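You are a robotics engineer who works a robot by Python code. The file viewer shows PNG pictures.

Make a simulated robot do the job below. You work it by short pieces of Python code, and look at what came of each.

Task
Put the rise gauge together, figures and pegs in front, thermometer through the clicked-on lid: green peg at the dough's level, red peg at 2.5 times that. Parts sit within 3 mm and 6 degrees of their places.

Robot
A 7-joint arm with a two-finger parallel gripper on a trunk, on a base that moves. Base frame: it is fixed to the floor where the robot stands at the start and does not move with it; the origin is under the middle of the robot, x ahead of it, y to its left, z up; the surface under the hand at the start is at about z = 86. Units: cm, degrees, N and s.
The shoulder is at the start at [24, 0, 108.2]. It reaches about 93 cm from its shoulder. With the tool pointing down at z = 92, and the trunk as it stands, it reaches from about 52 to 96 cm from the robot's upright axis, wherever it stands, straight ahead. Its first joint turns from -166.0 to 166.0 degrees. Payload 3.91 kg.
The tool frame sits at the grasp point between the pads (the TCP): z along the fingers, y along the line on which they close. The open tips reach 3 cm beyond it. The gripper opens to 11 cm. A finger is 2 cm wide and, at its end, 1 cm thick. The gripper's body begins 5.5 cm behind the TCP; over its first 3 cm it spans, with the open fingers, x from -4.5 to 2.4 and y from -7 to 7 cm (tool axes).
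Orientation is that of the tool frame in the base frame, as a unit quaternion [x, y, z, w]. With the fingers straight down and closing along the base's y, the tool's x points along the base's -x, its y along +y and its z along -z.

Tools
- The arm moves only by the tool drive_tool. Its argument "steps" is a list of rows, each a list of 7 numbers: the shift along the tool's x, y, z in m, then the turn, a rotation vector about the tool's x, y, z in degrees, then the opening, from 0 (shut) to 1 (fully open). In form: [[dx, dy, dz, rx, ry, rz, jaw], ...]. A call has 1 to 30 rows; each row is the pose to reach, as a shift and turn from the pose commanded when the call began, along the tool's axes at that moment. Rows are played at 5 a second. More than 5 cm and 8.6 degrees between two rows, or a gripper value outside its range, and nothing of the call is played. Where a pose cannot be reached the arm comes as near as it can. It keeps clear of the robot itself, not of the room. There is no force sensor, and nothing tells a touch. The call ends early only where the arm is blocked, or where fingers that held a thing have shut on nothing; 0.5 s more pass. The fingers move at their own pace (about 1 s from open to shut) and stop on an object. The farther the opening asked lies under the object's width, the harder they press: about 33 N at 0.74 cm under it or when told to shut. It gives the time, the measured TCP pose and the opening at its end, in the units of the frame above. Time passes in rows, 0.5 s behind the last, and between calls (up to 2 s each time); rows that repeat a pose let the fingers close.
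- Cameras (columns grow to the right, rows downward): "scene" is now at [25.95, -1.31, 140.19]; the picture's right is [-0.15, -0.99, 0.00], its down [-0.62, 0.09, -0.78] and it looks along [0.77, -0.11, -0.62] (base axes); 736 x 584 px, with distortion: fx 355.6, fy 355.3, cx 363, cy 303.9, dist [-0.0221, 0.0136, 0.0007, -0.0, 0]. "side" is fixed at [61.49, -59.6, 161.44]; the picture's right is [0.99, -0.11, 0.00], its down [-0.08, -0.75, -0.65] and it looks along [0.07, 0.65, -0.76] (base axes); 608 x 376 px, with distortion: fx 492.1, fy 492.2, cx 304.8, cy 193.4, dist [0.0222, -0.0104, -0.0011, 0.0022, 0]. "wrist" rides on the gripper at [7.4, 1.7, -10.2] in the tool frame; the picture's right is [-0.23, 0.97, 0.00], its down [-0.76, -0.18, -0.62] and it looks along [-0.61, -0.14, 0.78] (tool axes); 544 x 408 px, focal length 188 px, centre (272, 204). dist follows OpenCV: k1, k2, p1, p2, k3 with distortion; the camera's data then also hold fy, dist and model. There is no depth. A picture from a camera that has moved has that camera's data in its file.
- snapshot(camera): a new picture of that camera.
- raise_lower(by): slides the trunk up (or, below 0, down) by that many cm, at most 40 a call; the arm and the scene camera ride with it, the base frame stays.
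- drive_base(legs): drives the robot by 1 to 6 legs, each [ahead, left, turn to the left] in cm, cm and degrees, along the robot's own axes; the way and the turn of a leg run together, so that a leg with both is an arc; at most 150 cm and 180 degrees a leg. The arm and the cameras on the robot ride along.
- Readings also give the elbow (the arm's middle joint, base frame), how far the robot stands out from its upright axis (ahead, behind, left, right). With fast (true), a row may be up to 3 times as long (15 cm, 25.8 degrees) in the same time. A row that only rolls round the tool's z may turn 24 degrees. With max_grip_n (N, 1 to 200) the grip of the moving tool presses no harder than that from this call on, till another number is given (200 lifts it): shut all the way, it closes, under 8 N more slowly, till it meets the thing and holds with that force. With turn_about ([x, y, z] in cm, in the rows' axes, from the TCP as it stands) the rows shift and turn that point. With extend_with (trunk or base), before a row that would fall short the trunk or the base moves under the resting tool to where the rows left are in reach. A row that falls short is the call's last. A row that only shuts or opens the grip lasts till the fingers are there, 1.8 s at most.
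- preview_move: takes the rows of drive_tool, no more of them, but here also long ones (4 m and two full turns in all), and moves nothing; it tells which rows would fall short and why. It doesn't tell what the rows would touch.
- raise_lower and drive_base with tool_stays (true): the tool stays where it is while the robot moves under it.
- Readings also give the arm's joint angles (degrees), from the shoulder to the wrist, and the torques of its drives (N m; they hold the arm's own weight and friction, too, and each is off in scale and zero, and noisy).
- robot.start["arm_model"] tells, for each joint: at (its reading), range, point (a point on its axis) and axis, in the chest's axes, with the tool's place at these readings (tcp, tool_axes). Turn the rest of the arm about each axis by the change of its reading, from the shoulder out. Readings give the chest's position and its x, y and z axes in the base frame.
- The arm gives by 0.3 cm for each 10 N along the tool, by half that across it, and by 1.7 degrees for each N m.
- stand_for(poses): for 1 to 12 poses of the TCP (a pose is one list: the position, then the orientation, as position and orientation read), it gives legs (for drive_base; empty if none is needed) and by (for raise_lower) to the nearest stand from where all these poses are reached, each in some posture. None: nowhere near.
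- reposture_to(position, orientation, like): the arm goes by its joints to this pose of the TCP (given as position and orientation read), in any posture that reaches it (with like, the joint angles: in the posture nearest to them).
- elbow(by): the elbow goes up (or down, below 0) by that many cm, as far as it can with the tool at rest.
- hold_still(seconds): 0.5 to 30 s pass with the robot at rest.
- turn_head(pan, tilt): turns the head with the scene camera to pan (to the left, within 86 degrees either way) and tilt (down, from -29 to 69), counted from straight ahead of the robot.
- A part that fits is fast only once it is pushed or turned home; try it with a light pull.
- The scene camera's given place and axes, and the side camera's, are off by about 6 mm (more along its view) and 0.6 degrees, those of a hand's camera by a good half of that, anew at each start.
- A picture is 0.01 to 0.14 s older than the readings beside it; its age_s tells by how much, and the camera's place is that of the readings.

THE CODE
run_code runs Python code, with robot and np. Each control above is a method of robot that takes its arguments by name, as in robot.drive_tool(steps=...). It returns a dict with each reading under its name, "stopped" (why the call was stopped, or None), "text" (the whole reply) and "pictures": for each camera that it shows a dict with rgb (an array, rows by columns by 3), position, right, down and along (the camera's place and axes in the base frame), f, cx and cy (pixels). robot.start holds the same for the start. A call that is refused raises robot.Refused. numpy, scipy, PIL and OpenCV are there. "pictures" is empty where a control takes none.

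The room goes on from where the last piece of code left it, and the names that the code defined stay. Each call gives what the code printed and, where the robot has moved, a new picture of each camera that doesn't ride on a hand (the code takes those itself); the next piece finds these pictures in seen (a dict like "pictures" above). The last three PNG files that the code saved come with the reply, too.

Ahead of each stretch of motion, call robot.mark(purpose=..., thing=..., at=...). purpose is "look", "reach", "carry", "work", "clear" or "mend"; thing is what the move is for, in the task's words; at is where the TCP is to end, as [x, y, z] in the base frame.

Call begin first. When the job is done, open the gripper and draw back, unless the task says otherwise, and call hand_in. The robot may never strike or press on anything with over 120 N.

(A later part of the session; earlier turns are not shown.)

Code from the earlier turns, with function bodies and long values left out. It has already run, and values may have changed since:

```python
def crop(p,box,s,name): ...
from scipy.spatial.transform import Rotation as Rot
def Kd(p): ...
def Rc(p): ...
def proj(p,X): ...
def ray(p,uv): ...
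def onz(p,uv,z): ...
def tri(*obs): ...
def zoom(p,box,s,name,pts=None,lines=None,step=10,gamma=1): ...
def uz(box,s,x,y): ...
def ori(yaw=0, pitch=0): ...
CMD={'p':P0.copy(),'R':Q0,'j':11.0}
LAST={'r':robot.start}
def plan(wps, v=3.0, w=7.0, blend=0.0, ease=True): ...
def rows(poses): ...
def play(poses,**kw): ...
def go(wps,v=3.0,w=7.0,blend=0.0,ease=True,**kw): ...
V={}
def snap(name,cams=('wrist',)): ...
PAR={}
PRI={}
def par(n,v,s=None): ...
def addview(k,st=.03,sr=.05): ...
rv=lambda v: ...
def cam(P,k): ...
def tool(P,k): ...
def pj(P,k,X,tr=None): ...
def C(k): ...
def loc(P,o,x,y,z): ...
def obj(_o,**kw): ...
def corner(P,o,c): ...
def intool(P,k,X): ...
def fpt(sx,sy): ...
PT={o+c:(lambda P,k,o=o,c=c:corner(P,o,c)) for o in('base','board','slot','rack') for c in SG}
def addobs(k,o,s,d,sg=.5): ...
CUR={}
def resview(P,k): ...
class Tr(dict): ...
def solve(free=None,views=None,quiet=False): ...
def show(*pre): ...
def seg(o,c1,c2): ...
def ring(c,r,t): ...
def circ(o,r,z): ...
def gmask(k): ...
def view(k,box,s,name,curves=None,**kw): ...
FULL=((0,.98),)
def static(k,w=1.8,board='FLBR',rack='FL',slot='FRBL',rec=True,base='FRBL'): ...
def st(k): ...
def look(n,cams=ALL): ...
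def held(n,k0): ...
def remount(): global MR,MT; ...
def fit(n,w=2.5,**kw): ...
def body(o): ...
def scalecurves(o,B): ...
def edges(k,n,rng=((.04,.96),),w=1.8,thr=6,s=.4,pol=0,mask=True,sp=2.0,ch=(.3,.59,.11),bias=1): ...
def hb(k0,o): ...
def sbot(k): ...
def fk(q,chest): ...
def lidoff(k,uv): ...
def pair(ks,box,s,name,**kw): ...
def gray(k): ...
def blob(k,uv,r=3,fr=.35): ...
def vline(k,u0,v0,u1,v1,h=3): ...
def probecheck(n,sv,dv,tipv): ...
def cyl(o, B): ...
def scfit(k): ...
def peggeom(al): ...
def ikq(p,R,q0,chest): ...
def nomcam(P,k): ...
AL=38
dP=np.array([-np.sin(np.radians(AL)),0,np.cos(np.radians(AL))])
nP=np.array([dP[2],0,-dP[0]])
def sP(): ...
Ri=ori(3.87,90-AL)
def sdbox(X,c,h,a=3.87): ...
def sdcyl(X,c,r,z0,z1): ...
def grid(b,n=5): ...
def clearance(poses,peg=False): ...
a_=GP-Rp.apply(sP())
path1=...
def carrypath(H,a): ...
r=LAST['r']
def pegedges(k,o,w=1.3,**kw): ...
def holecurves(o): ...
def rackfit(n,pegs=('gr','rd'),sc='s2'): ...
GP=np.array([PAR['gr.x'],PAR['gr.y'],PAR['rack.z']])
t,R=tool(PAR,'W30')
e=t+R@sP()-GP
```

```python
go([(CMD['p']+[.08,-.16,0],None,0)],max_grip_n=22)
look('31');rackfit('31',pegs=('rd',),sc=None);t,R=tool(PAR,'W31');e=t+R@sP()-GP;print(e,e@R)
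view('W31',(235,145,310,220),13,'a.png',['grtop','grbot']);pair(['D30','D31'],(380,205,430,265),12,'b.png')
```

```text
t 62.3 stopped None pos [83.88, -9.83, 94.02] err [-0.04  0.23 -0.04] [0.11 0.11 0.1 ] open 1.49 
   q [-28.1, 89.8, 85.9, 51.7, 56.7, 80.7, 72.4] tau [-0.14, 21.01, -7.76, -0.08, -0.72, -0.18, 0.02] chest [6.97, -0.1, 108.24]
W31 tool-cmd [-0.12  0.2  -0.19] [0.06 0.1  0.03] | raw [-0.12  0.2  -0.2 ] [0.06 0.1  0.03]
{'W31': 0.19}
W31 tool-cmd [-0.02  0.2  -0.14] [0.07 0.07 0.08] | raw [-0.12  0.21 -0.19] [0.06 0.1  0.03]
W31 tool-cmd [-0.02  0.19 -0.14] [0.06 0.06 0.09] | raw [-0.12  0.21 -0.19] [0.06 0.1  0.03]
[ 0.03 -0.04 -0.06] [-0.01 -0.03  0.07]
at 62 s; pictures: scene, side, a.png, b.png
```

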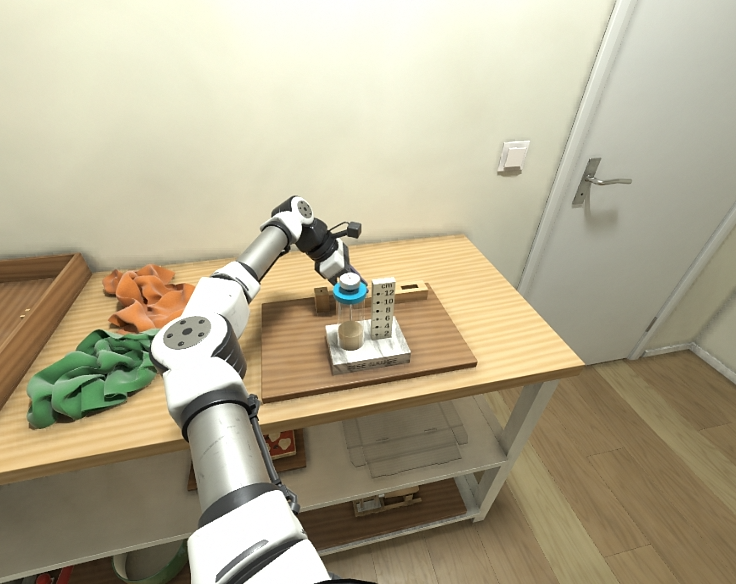

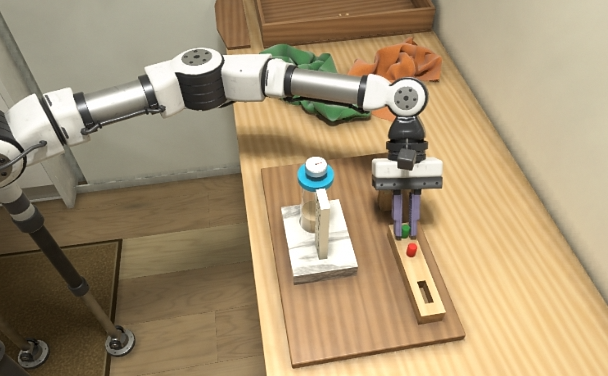

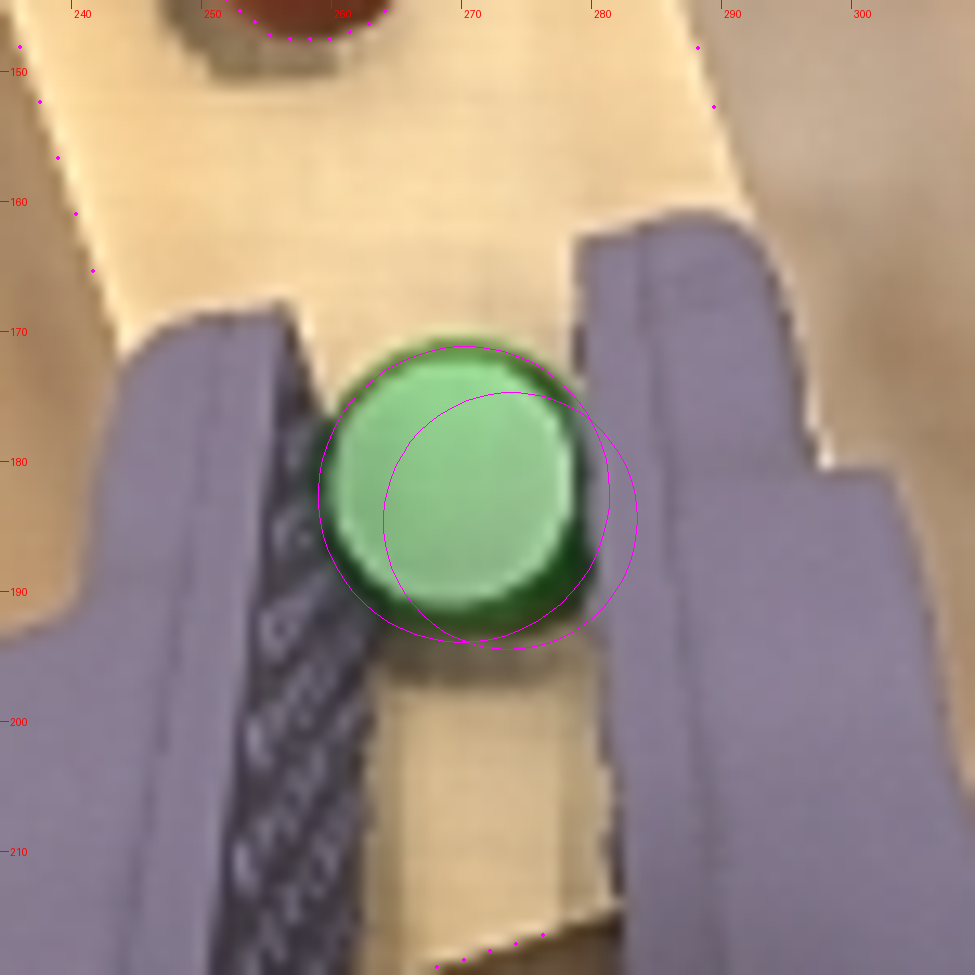

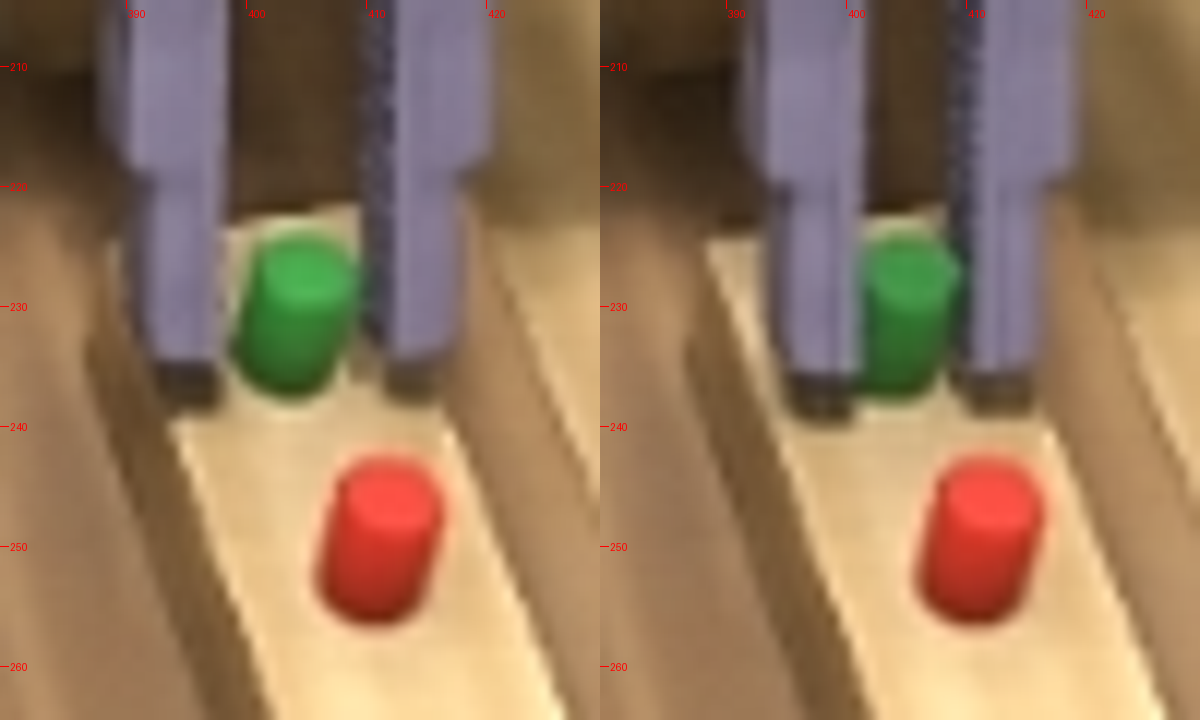

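```python
H4=PT['s2H4'](PAR,'W31')[0];H10=PT['s2H10'](PAR,'W31')[0]
robot.mark(purpose='carry',thing='green peg',at=(H4-Ri.apply(sP())).tolist())
a=CMD['p'].copy()
pa=plan([(a+[0,.05,3.2],None,None)],v=1.6,ease=False)
pa=[(a+[0,.03,.7],CMD['R'],0)]+pa
sv=dict(CMD);CMD['p']=pa[-1][0]
pb=plan([(a+[0,0,7],None,None),([81,-16,103.5],ori(64,-24),None),([73,-22,104],ori(30,12),None),([61.5,-20,103],ori(9,43),None)],v=3,w=7.8,blend=.7);CMD.update(sv)
clearance(pb,True)
play(pa+pb)
look('32')
def heldpeg(k0,o):
    def B(P,k):
        a,A=tool(P,k0);b,Bm=tool(P,k);c=np.array([P[o+'.x'],P[o+'.y'],P['rack.z']]);h='h'+o
        ax=rv(np.array([0,1,0])*P[h+'.p']+nP*P[h+'.q'])@A.T@np.array([0,0,1.])
        top=A.T@(c+[0,0,2.2]-a)+np.array([0,1,0])*P[h+'.y']+nP*P[h+'.n']+dP*P[h+'.d']
        return b+Bm@(top-2.2*ax),Bm@ax
    obj('h'+o,p=(0,1.5),q=(0,1.),y=(0,.1),n=(0,.1),d=(0,.02));cyl('h'+o,B)
    CUR['h'+o+'pin']=lambda P,k,t:B(P,k)[0]-np.outer(t*2.0,B(P,k)[1])
    return B
BG=heldpeg('W31','gr')
view('W32',(0,0,544,300),2,'a.png',['hgrtop','baseF','s2VFR','s2VFL'])
def around(k,X,h=25): u,v=pj(PAR,k,X)[0].round().astype(int);return(u-h,v-h,u+h,v+h)
c,ax=BG(PAR,'W32')
zoom(V['D32'],around('D32',c),18,'b.png',pts=pj(PAR,'D32',c-np.outer([0,1,2,3],ax)));zoom(V['S32'],around('S32',c),18,'c.png',pts=pj(PAR,'S32',c-np.outer([0,1,2,3],ax)))
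```

```text
17 {('peg', 'rack'): (2.9, 0), ('fing', 'scale'): (3.9, 13), ('peg', 'scale'): (4.4, 14)}
  qmin [-31.  94.  84.  43.  55.  82.  71.] qmax [-15. 124.  93. 126. 104.  98.  88.]
t 66.9 stopped None pos [61.44, -20.02, 102.99] err [-0.06 -0.02 -0.01] [-0.09  0.16 -0.03] open 1.47 
   q [-30.3, 111.8, 84.3, 125.7, 110.2, 93.3, 74.1] tau [-1.24, 12.83, -8.61, -2.53, 0.77, 0.35, 0.06] chest [6.96, -0.06, 108.21]
W32 tool-cmd [-0.12  0.01  0.06] [-0.08  0.06  0.  ] | raw [-0.11  0.02  0.06] [-0.08  0.06  0.  ]
at 67 s; pictures: scene, side, a.png, b.png, c.png
```

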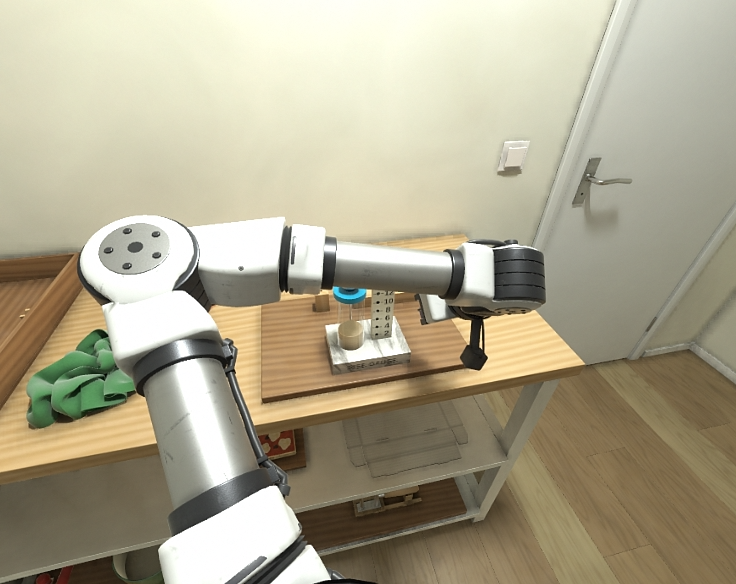

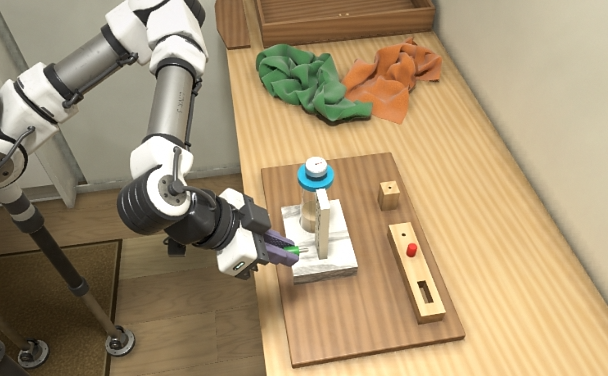

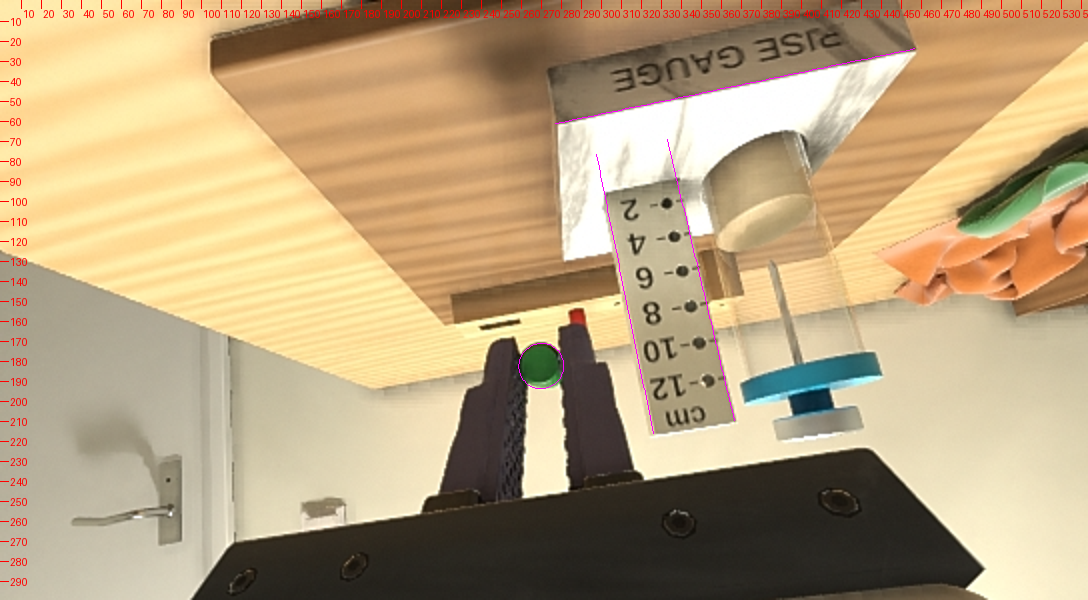

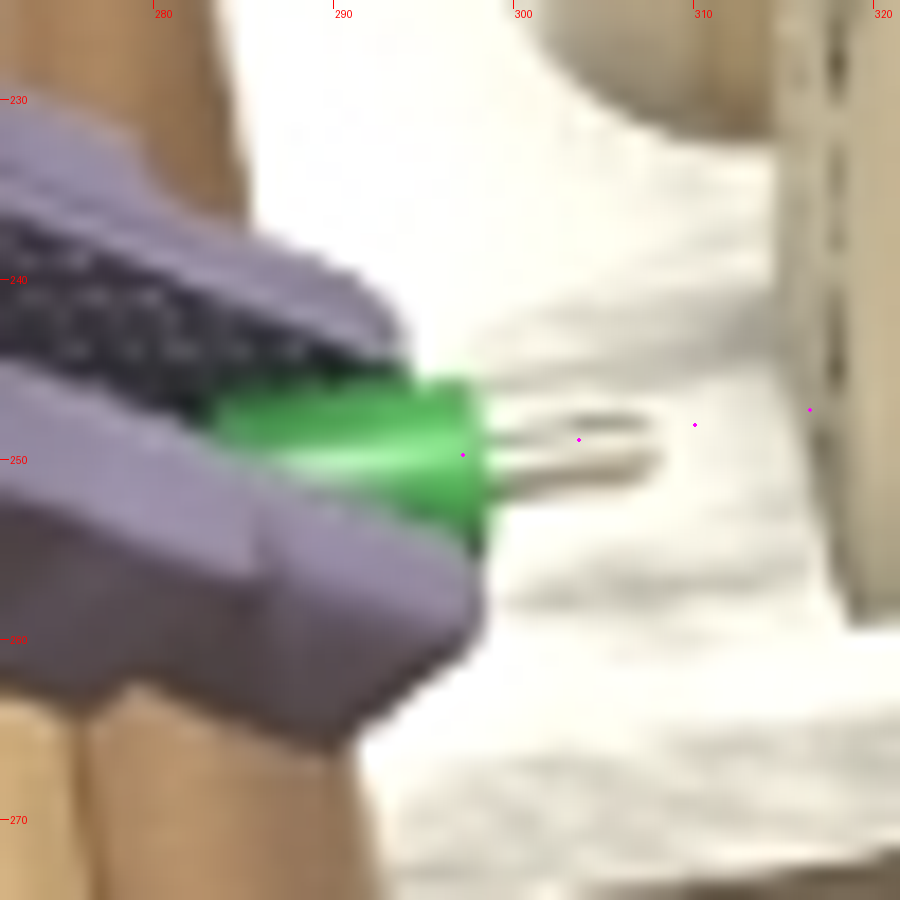

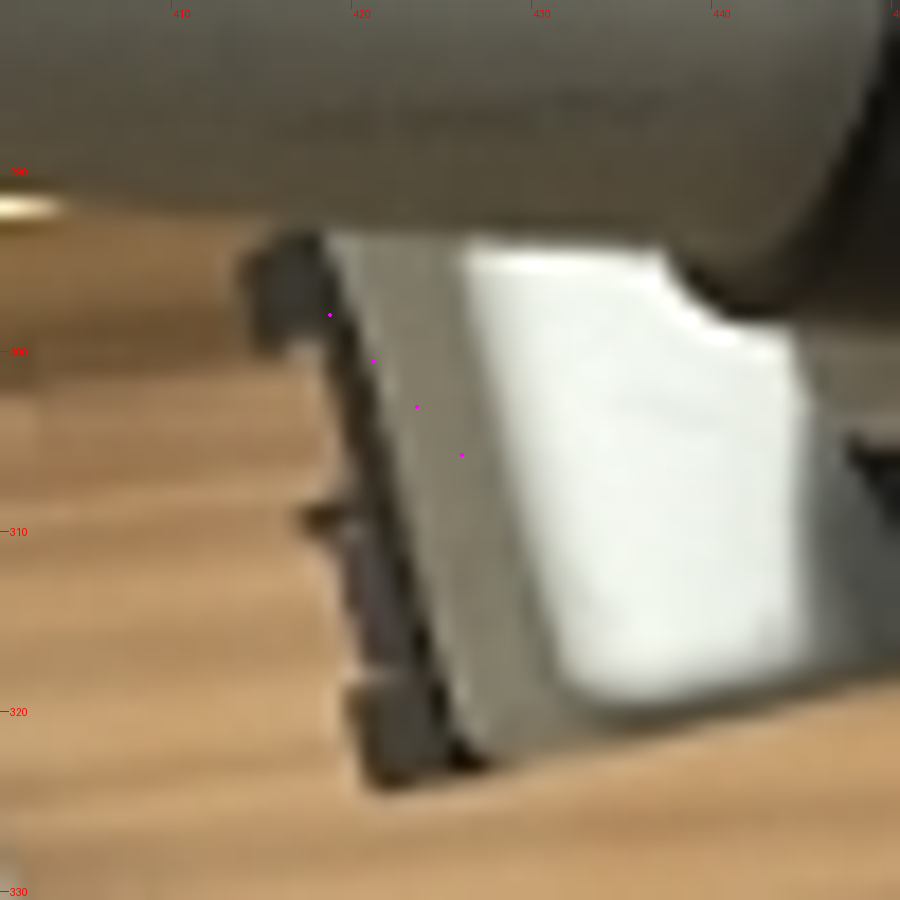

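```python
def frontfit(n,holes=(2,4,6,8,10,12),base='FRL',sc='s2',sides=True):
    k='W'+n;fit(n,w=2.5,rec=False,slot='',rack='',board='',base=base)
    for w in(2.2,1.2):
        for h in holes:edges(k,f'{sc}h{h}',FULL,pol=1,thr=15,w=w,sp=1.5)
        if sides:
            for e in('VFR','VFL'):edges(k,sc+e,((.03,.82),),thr=10,w=w,s=.5)
        solve([k+'_'],[k],w>2)
    st(k)
frontfit('32');solve(quiet=True);show('Wt','Wr','fin','s2','scd');st('W32')
par('pg.rf',.65,.05);par('pg.hf',2.2,.03)
def face(o,B):
    def f(P,k,t):
        c,a=B(P,k);e=np.cross(a,cam(P,k)[1][:,0]);e/=np.linalg.norm(e);g=np.cross(a,e)
        return c+a*P['pg.hf']+P['pg.rf']*(np.outer(np.cos(2*np.pi*t),e)+np.outer(np.sin(2*np.pi*t),g))
    CUR[o+'face']=f
for o in('gr','rd'): face(o,lambda P,k,o=o:(np.array([P[o+'.x'],P[o+'.y'],P['rack.z']]),np.array([0,0,1.])))
face('hgr',BG)
for it in range(2):
    edges('W30','grface',FULL,pol=-1,thr=10,w=1.3,mask=False,sp=1.5);edges('W31','hgrface',FULL,pol=-1,thr=10,w=1.3,mask=False,sp=1.5)
    edges('W32','hgrtop',((.25,.75),),pol=1,thr=30,w=1.3,mask=False,sp=1.2);edges('W32','hgrbot',((-.25,.25),),pol=1,thr=20,w=1.3,mask=False,sp=1.2)
    solve(['pg.rf','hgr'])
show('hgr','pg')
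pair(['W31','W32'],(250,160,292,205),16,'a.png',curves=['hgrtop','hgrbot','hgrface']);view('W32',(270,70,400,230),6,'b.png')
```

```text
{'W32': 0.36}
W32 tool-cmd [-0.08 -0.05 -0.04] [-0.16  0.14 -0.02] | raw [-0.11  0.02  0.05] [-0.08  0.06  0.  ]
{'W32': 0.49}
W32 tool-cmd [-0.07 -0.05 -0.04] [-0.15  0.16 -0.01] | raw [-0.11  0.02  0.05] [-0.08  0.06  0.  ]
Wt0=0.039(0.01)  Wt1=-0.237(0.02)  Wt2=0.574(0.06)
Wr0=-0.308(0.03)  Wr1=0.165(0.03)  Wr2=0.159(0.04)
fin.z=2.955(0.04)  fin.hx=0.955(0.01)  fin.o=0.107(0.02)
s2.x=68.831(0.03)  s2.y=-12.613(0.02)  s2.z=104.382(0.05)  s2.a=4.196(0.14)  s2.rx=-0.030(0.06)  s2.ry=-0.069(0.06)
scd.hx=0.703(0.00)  scd.hy=1.999(0.00)  scd.L=16.000(0.00)  scd.hy0=1.102(0.01)  scd.h12=2.293(0.02)  scd.rh=0.325(0.00)
W32 tool-cmd [-0.06 -0.04 -0.03] [-0.14  0.14 -0.01] | raw [-0.11  0.02  0.05] [-0.08  0.06  0.  ]
{'W30': 0.32, 'W31': 0.25, 'W32': 0.47}
{'W30': 0.31, 'W31': 0.25, 'W32': 0.49}
hgr.p=0.402(0.35)  hgr.q=0.383(0.58)  hgr.y=-0.023(0.01)  hgr.n=0.045(0.01)  hgr.d=-0.002(0.02)
pg.r=0.795(0.00)  pg.h=2.023(0.01)  pg.rf=0.634(0.00)  pg.hf=2.200(0.00)
at 67 s; pictures: a.png, b.png
```

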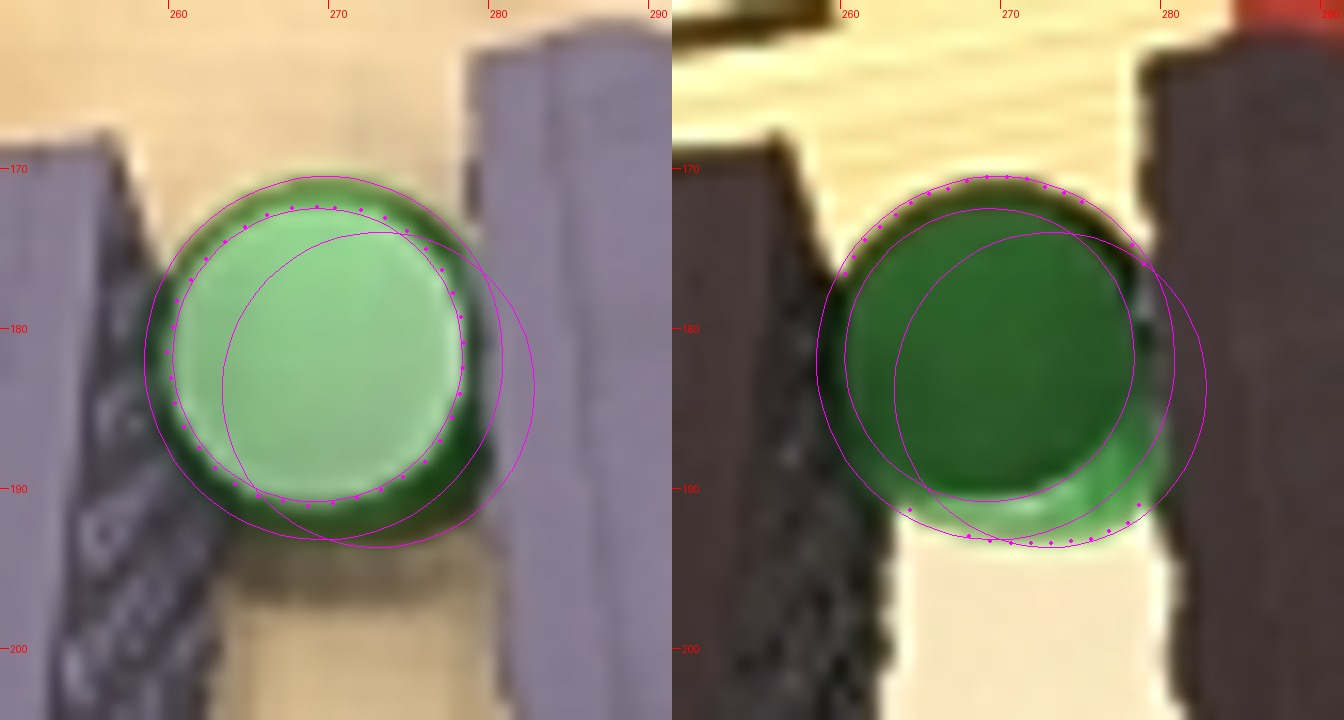

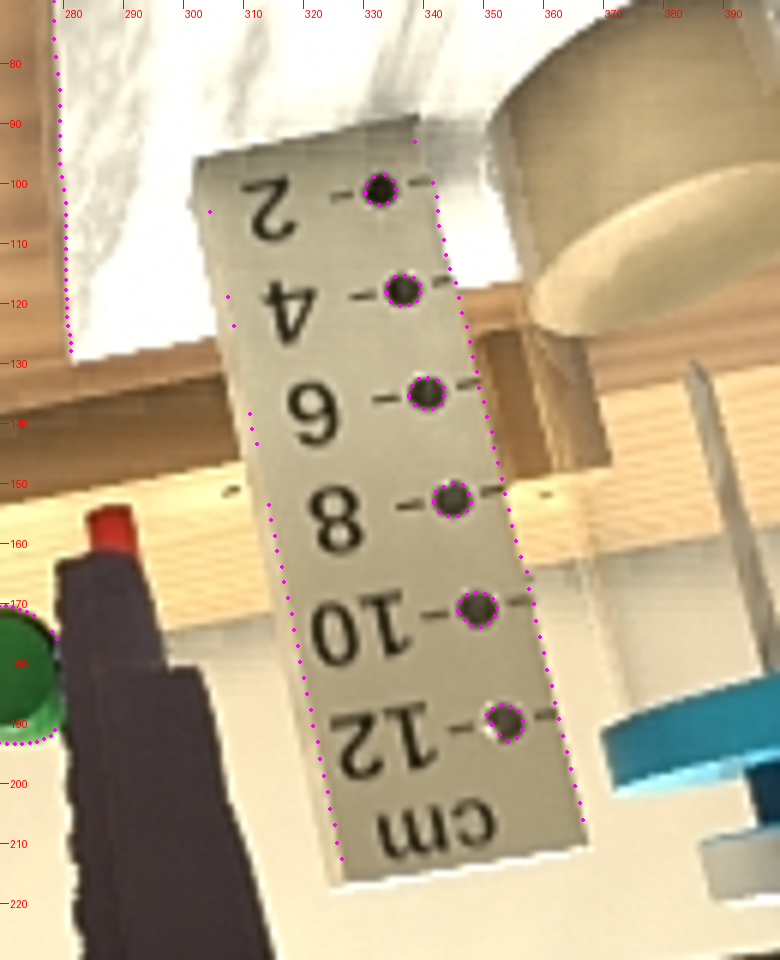

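```python
def inhand(B,k):
    t,R=tool(PAR,k);c,ax=B(PAR,k);return R.T@(c-t),-R.T@ax
def holeframe(h,sc='s2'):
    return PT[f'{sc}H{h}'](PAR,None)[0],body(sc)(PAR,None)[1]
def insori(d,A):
    R0=ori(4,90-AL);v=np.cross(R0.apply(d),A[:,0]);return Rot.from_rotvec(v)*R0
def pegerr(B,k,h,sc='s2'):
    H,A=holeframe(h,sc);c,ax=B(PAR,k);e=A.T@(c-1.65*ax-H);print('tip',np.round(e,3).tolist(),'shoulder',np.round(A.T@(c-H),3).tolist(),'angle',np.degrees(A.T@-ax)[1:]);return e
sG,dG=inhand(BG,'W32');H,A=holeframe(4);RiG=insori(dG,A);print(sG,dG,H,(RiG*Ri.inv()).as_rotvec(degrees=True))
b=H-RiG.apply(sG)+[0,0,.06]
pp=plan([(b-A[:,0]*5+[0,-.3,1.0],RiG,None),(b-A[:,0]*3.9,RiG,None)],v=2.6,blend=.3)[:-1]+[(b-A[:,0]*x,RiG,0) for x in(3.9,3.1,2.55,2.15)]
clearance(pp,True);play(pp)
look('33');frontfit('33',holes=(2,6,8),base='FRL',sides=False);e=pegerr(BG,'W33',4)
view('W33',(150,70,400,270),5,'a.png',['hgrtop','hgrbot','s2h2','s2h4','s2h6','s2h8','s2VFL','s2VFR'])
c,ax=BG(PAR,'W33');zoom(V['D33'],around('D33',c),18,'b.png',pts=pj(PAR,'D33',np.vstack([c-np.outer([0,1.65],ax),H])))
```

```text
[-0.9  -0.01  3.29] [-0.61 -0.01  0.79] [ 68.06 -11.57  94.09] [ 0.04 -0.53  0.8 ]
9 {('peg', 'scale'): (0.2, 8), ('fing', 'base'): (2.0, 6), ('fing', 'jar'): (2.0, 8), ('peg', 'jar'): (2.1, 8), ('peg', 'base'): (2.7, 7), ('fing', 'scale'): (2.5, 8)}
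  qmin [-44. 108.  85. 128. 113.  84.  69.] qmax [-32. 111.  98. 141. 136.  92.  73.]
t 69.0 stopped None pos [62.71, -11.96, 95.39] err [-0.06  0.02 -0.05] [ 0.13 -0.08 -0.26] open 1.47 
   q [-43.5, 108.1, 97.9, 138.1, 135.6, 84.0, 71.3] tau [-0.78, 12.34, -8.16, -1.57, 0.92, 0.26, 0.09] chest [7.05, 0.01, 108.3]
W33 tool-cmd [0.01 0.1  0.04] [ 0.13  0.12 -0.17] | raw [0.01 0.11 0.04] [ 0.13  0.12 -0.17]
{'W33': 0.47}
W33 tool-cmd [-0.03  0.06 -0.05] [ 0.14  0.04 -0.19] | raw [0.01 0.11 0.04] [ 0.13  0.11 -0.18]
{'W33': 0.51}
W33 tool-cmd [-0.03  0.07 -0.05] [ 0.11  0.03 -0.2 ] | raw [0.01 0.11 0.04] [ 0.13  0.11 -0.18]
tip [-0.522, 0.064, 0.008] shoulder [-2.172, 0.07, 0.009] angle [-0.19 -0.03]
at 69 s; pictures: scene, side, a.png, b.png
```

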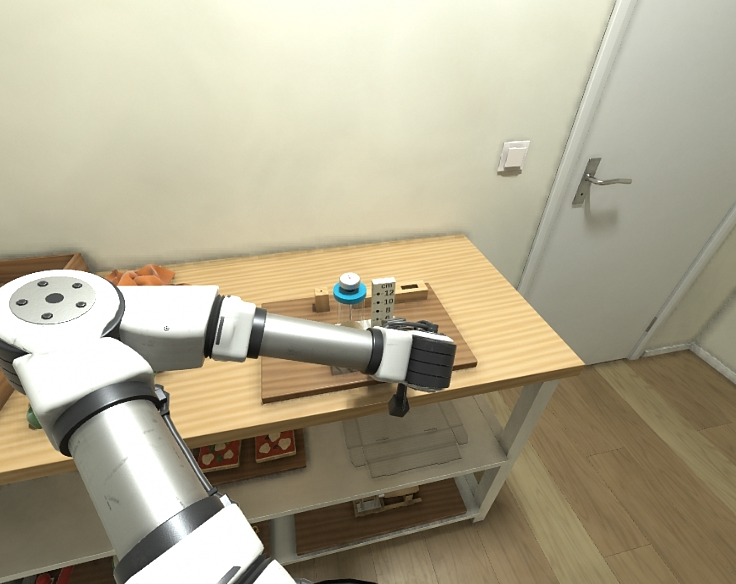

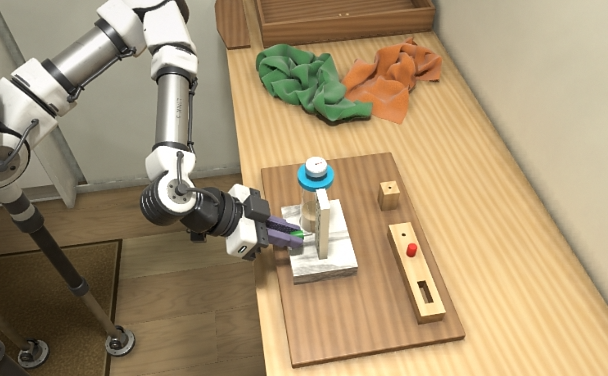

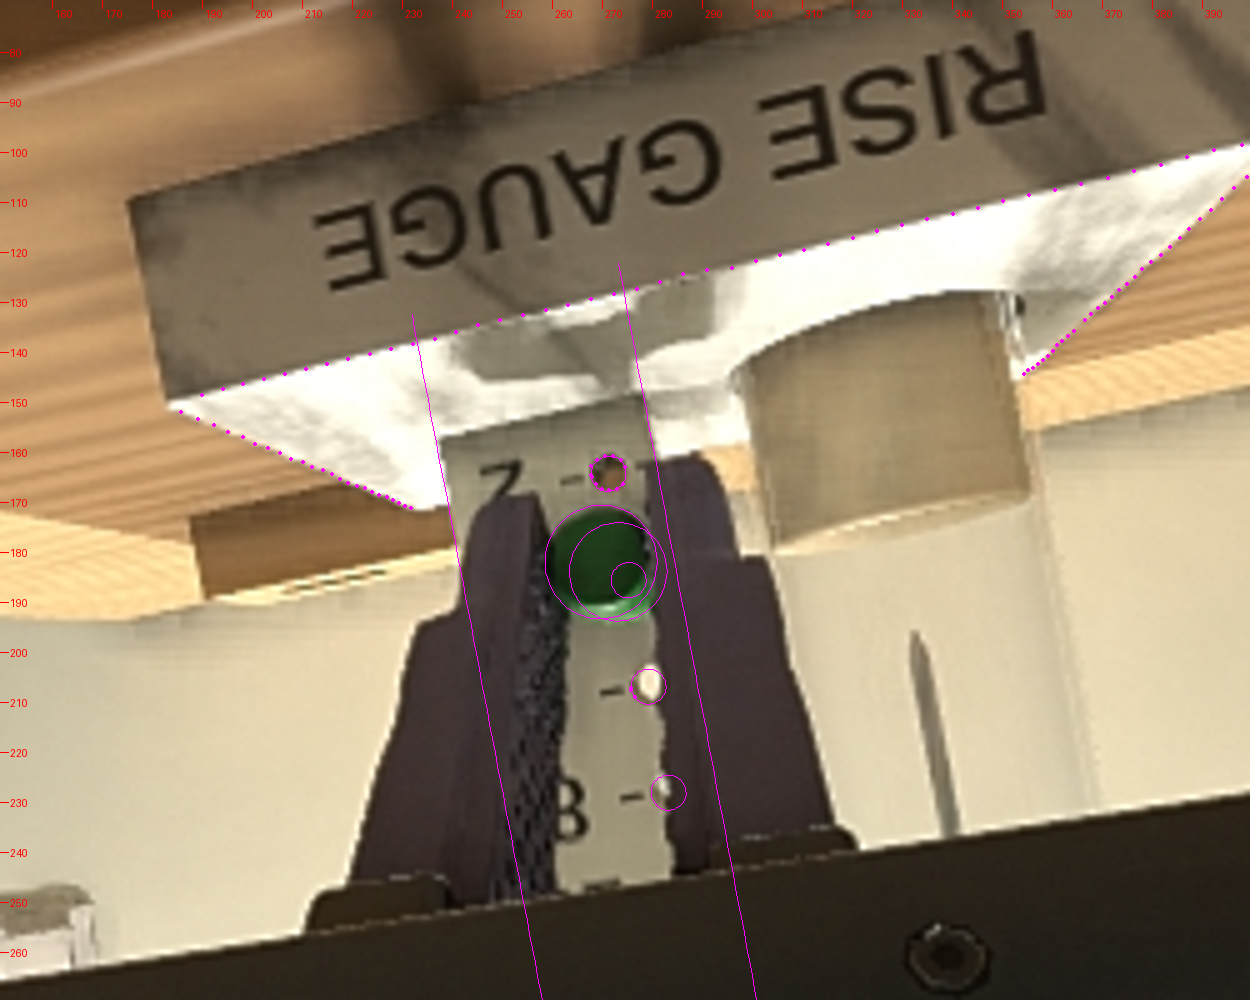

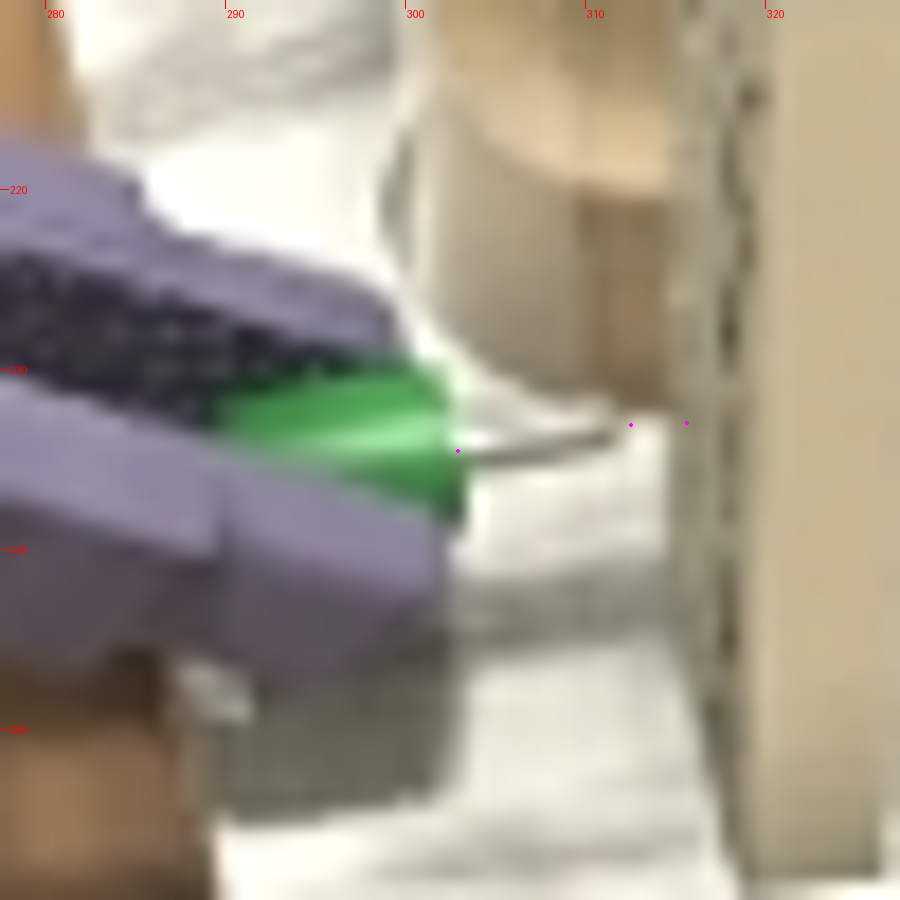

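```python
robot.mark(purpose='work',thing='green peg',at=b.tolist())
p=CMD['p']-A@np.array([0,e[1],e[2]]);R=CMD['R']
play([(p+A[:,0]*x,R,0) for x in(.2,.5,.85)])
look('34');frontfit('34',holes=(),base='FRL',sides=False);e=pegerr(BG,'W34',4)
view('W34',(220,130,340,250),9,'a.png',['hgrtop','s2h2','s2h6','s2h8','s2VFR'])
c,ax=BG(PAR,'W34');pair(['D33','D34'],(285,180,340,260),12,'b.png',curves=['s2TF','s2TB'])
```

```text
t 69.9 stopped None pos [63.66, -12.06, 95.47] err [ 0.04 -0.08  0.04] [ 0.28  0.02 -0.05] open 1.47 
   q [-43.1, 108.0, 98.2, 136.5, 135.7, 83.1, 72.1] tau [-0.42, 11.72, -7.79, -1.65, 0.95, 0.28, 0.04] chest [7.05, 0.01, 108.3]
W34 tool-cmd [ 0.04 -0.06 -0.15] [ 0.29 -0.02 -0.09] | raw [ 0.04 -0.05 -0.15] [ 0.29 -0.02 -0.09]
{'W34': 0.39}
W34 tool-cmd [ 0.05 -0.06 -0.1 ] [ 0.24  0.04 -0.06] | raw [ 0.04 -0.05 -0.15] [ 0.29 -0.02 -0.09]
{'W34': 0.39}
W34 tool-cmd [ 0.05 -0.06 -0.1 ] [ 0.24  0.04 -0.06] | raw [ 0.04 -0.05 -0.15] [ 0.29 -0.02 -0.09]
tip [0.395, -0.122, -0.049] shoulder [-1.255, -0.121, -0.049] angle [-0.06 -0.02]
at 70 s; pictures: scene, side, a.png, b.png
```

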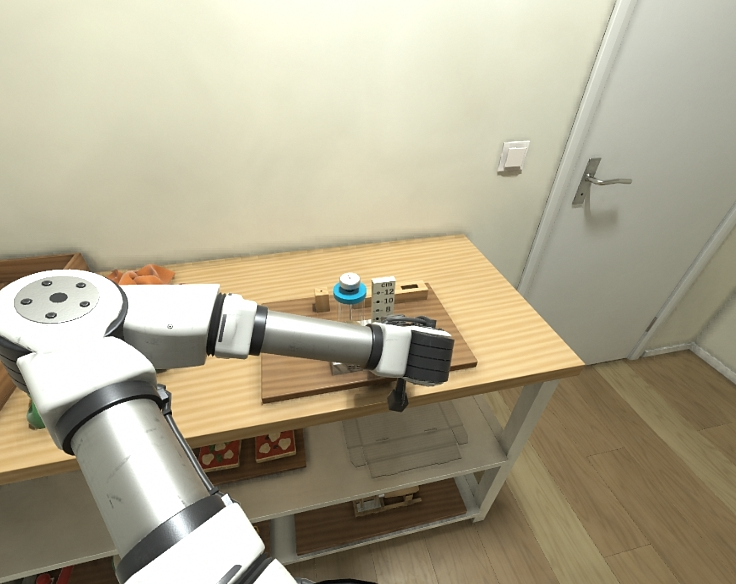

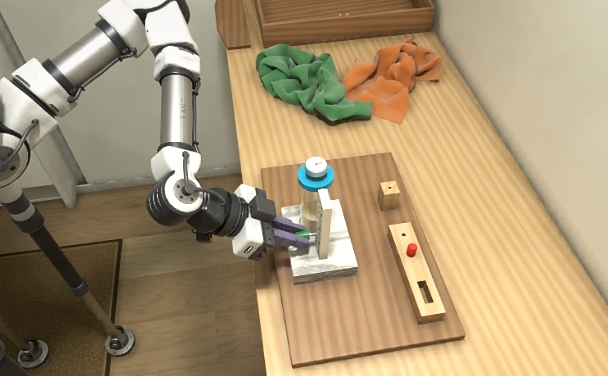

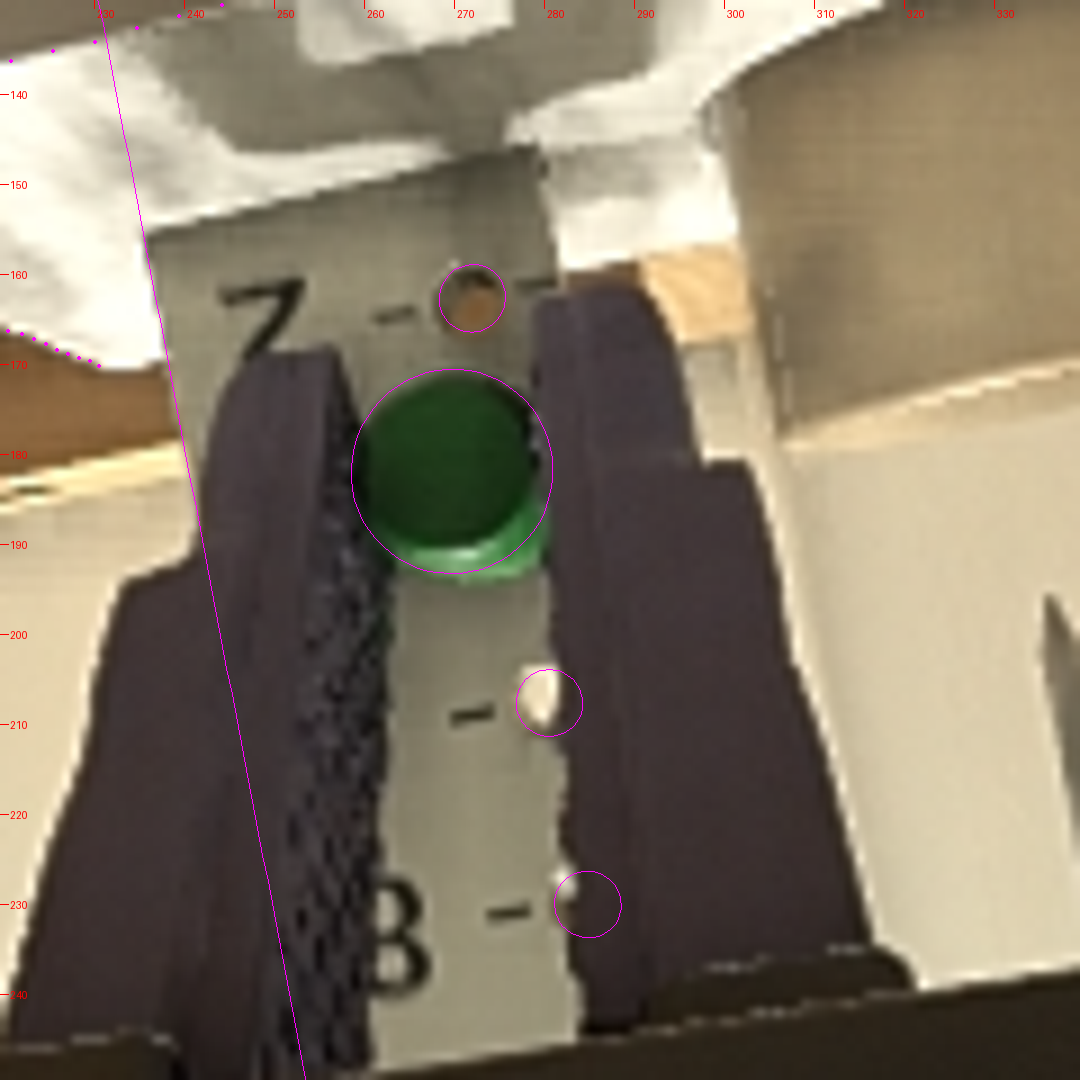

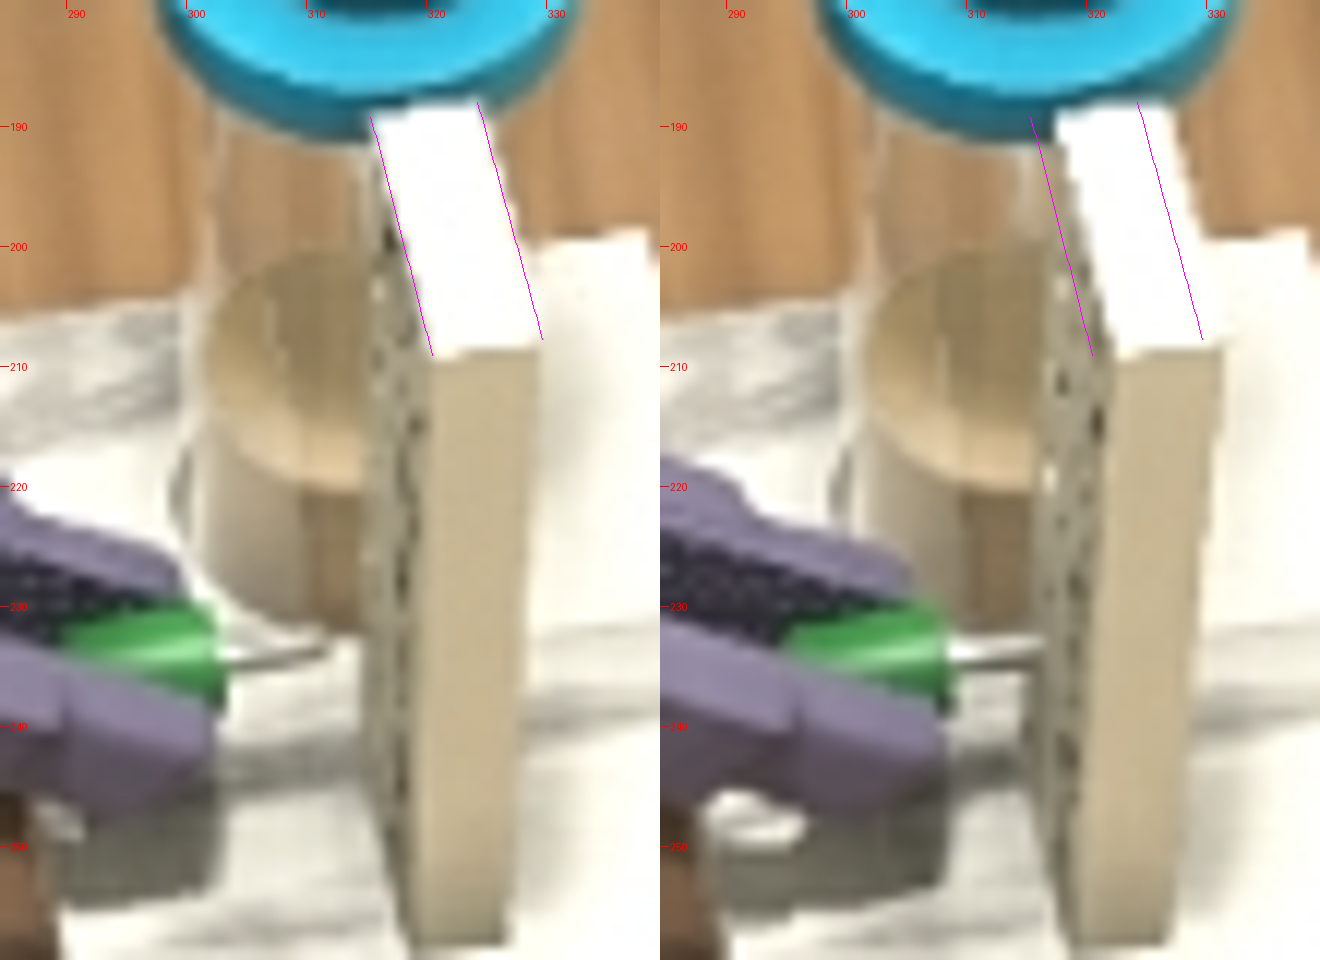

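```python
p=CMD['p']+A@np.array([0,.07,.04]);R=CMD['R']
play([(p+A[:,0]*x,R,0) for x in(.05,.25,.45)])
look('35');frontfit('35',holes=(),base='FRL',sides=False);e=pegerr(BG,'W35',4)
view('W35',(220,130,340,250),9,'a.png',['hgrtop','s2h2','s2h6','s2h8','s2VFR'])
pair(['D34','D35'],(285,180,340,260),12,'b.png',curves=['s2TF','s2TB','baseB'])
```

```text
t 70.7 stopped None pos [63.94, -11.8, 95.45] err [-0.13  0.08 -0.02] [ 0.18  0.02 -0.1 ] open 1.47 
   q [-43.4, 108.0, 98.3, 136.0, 135.9, 82.5, 72.6] tau [0.0, 11.68, -7.98, -1.76, 0.85, 0.37, 0.06] chest [7.05, 0.01, 108.3]
W35 tool-cmd [-0.12 -0.01 -0.1 ] [ 0.15  0.03 -0.08] | raw [-0.11 -0.   -0.09] [ 0.15  0.03 -0.08]
{'W35': 0.44}
W35 tool-cmd [-0.03  0.02 -0.14] [ 0.16  0.08 -0.11] | raw [-0.11 -0.   -0.09] [ 0.15  0.03 -0.08]
{'W35': 0.44}
W35 tool-cmd [-0.03  0.02 -0.14] [ 0.16  0.08 -0.11] | raw [-0.11 -0.   -0.09] [ 0.15  0.03 -0.08]
tip [0.778, 0.021, -0.055] shoulder [-0.872, 0.024, -0.053] angle [-0.1  -0.08]
at 71 s; pictures: scene, side, a.png, b.png
```

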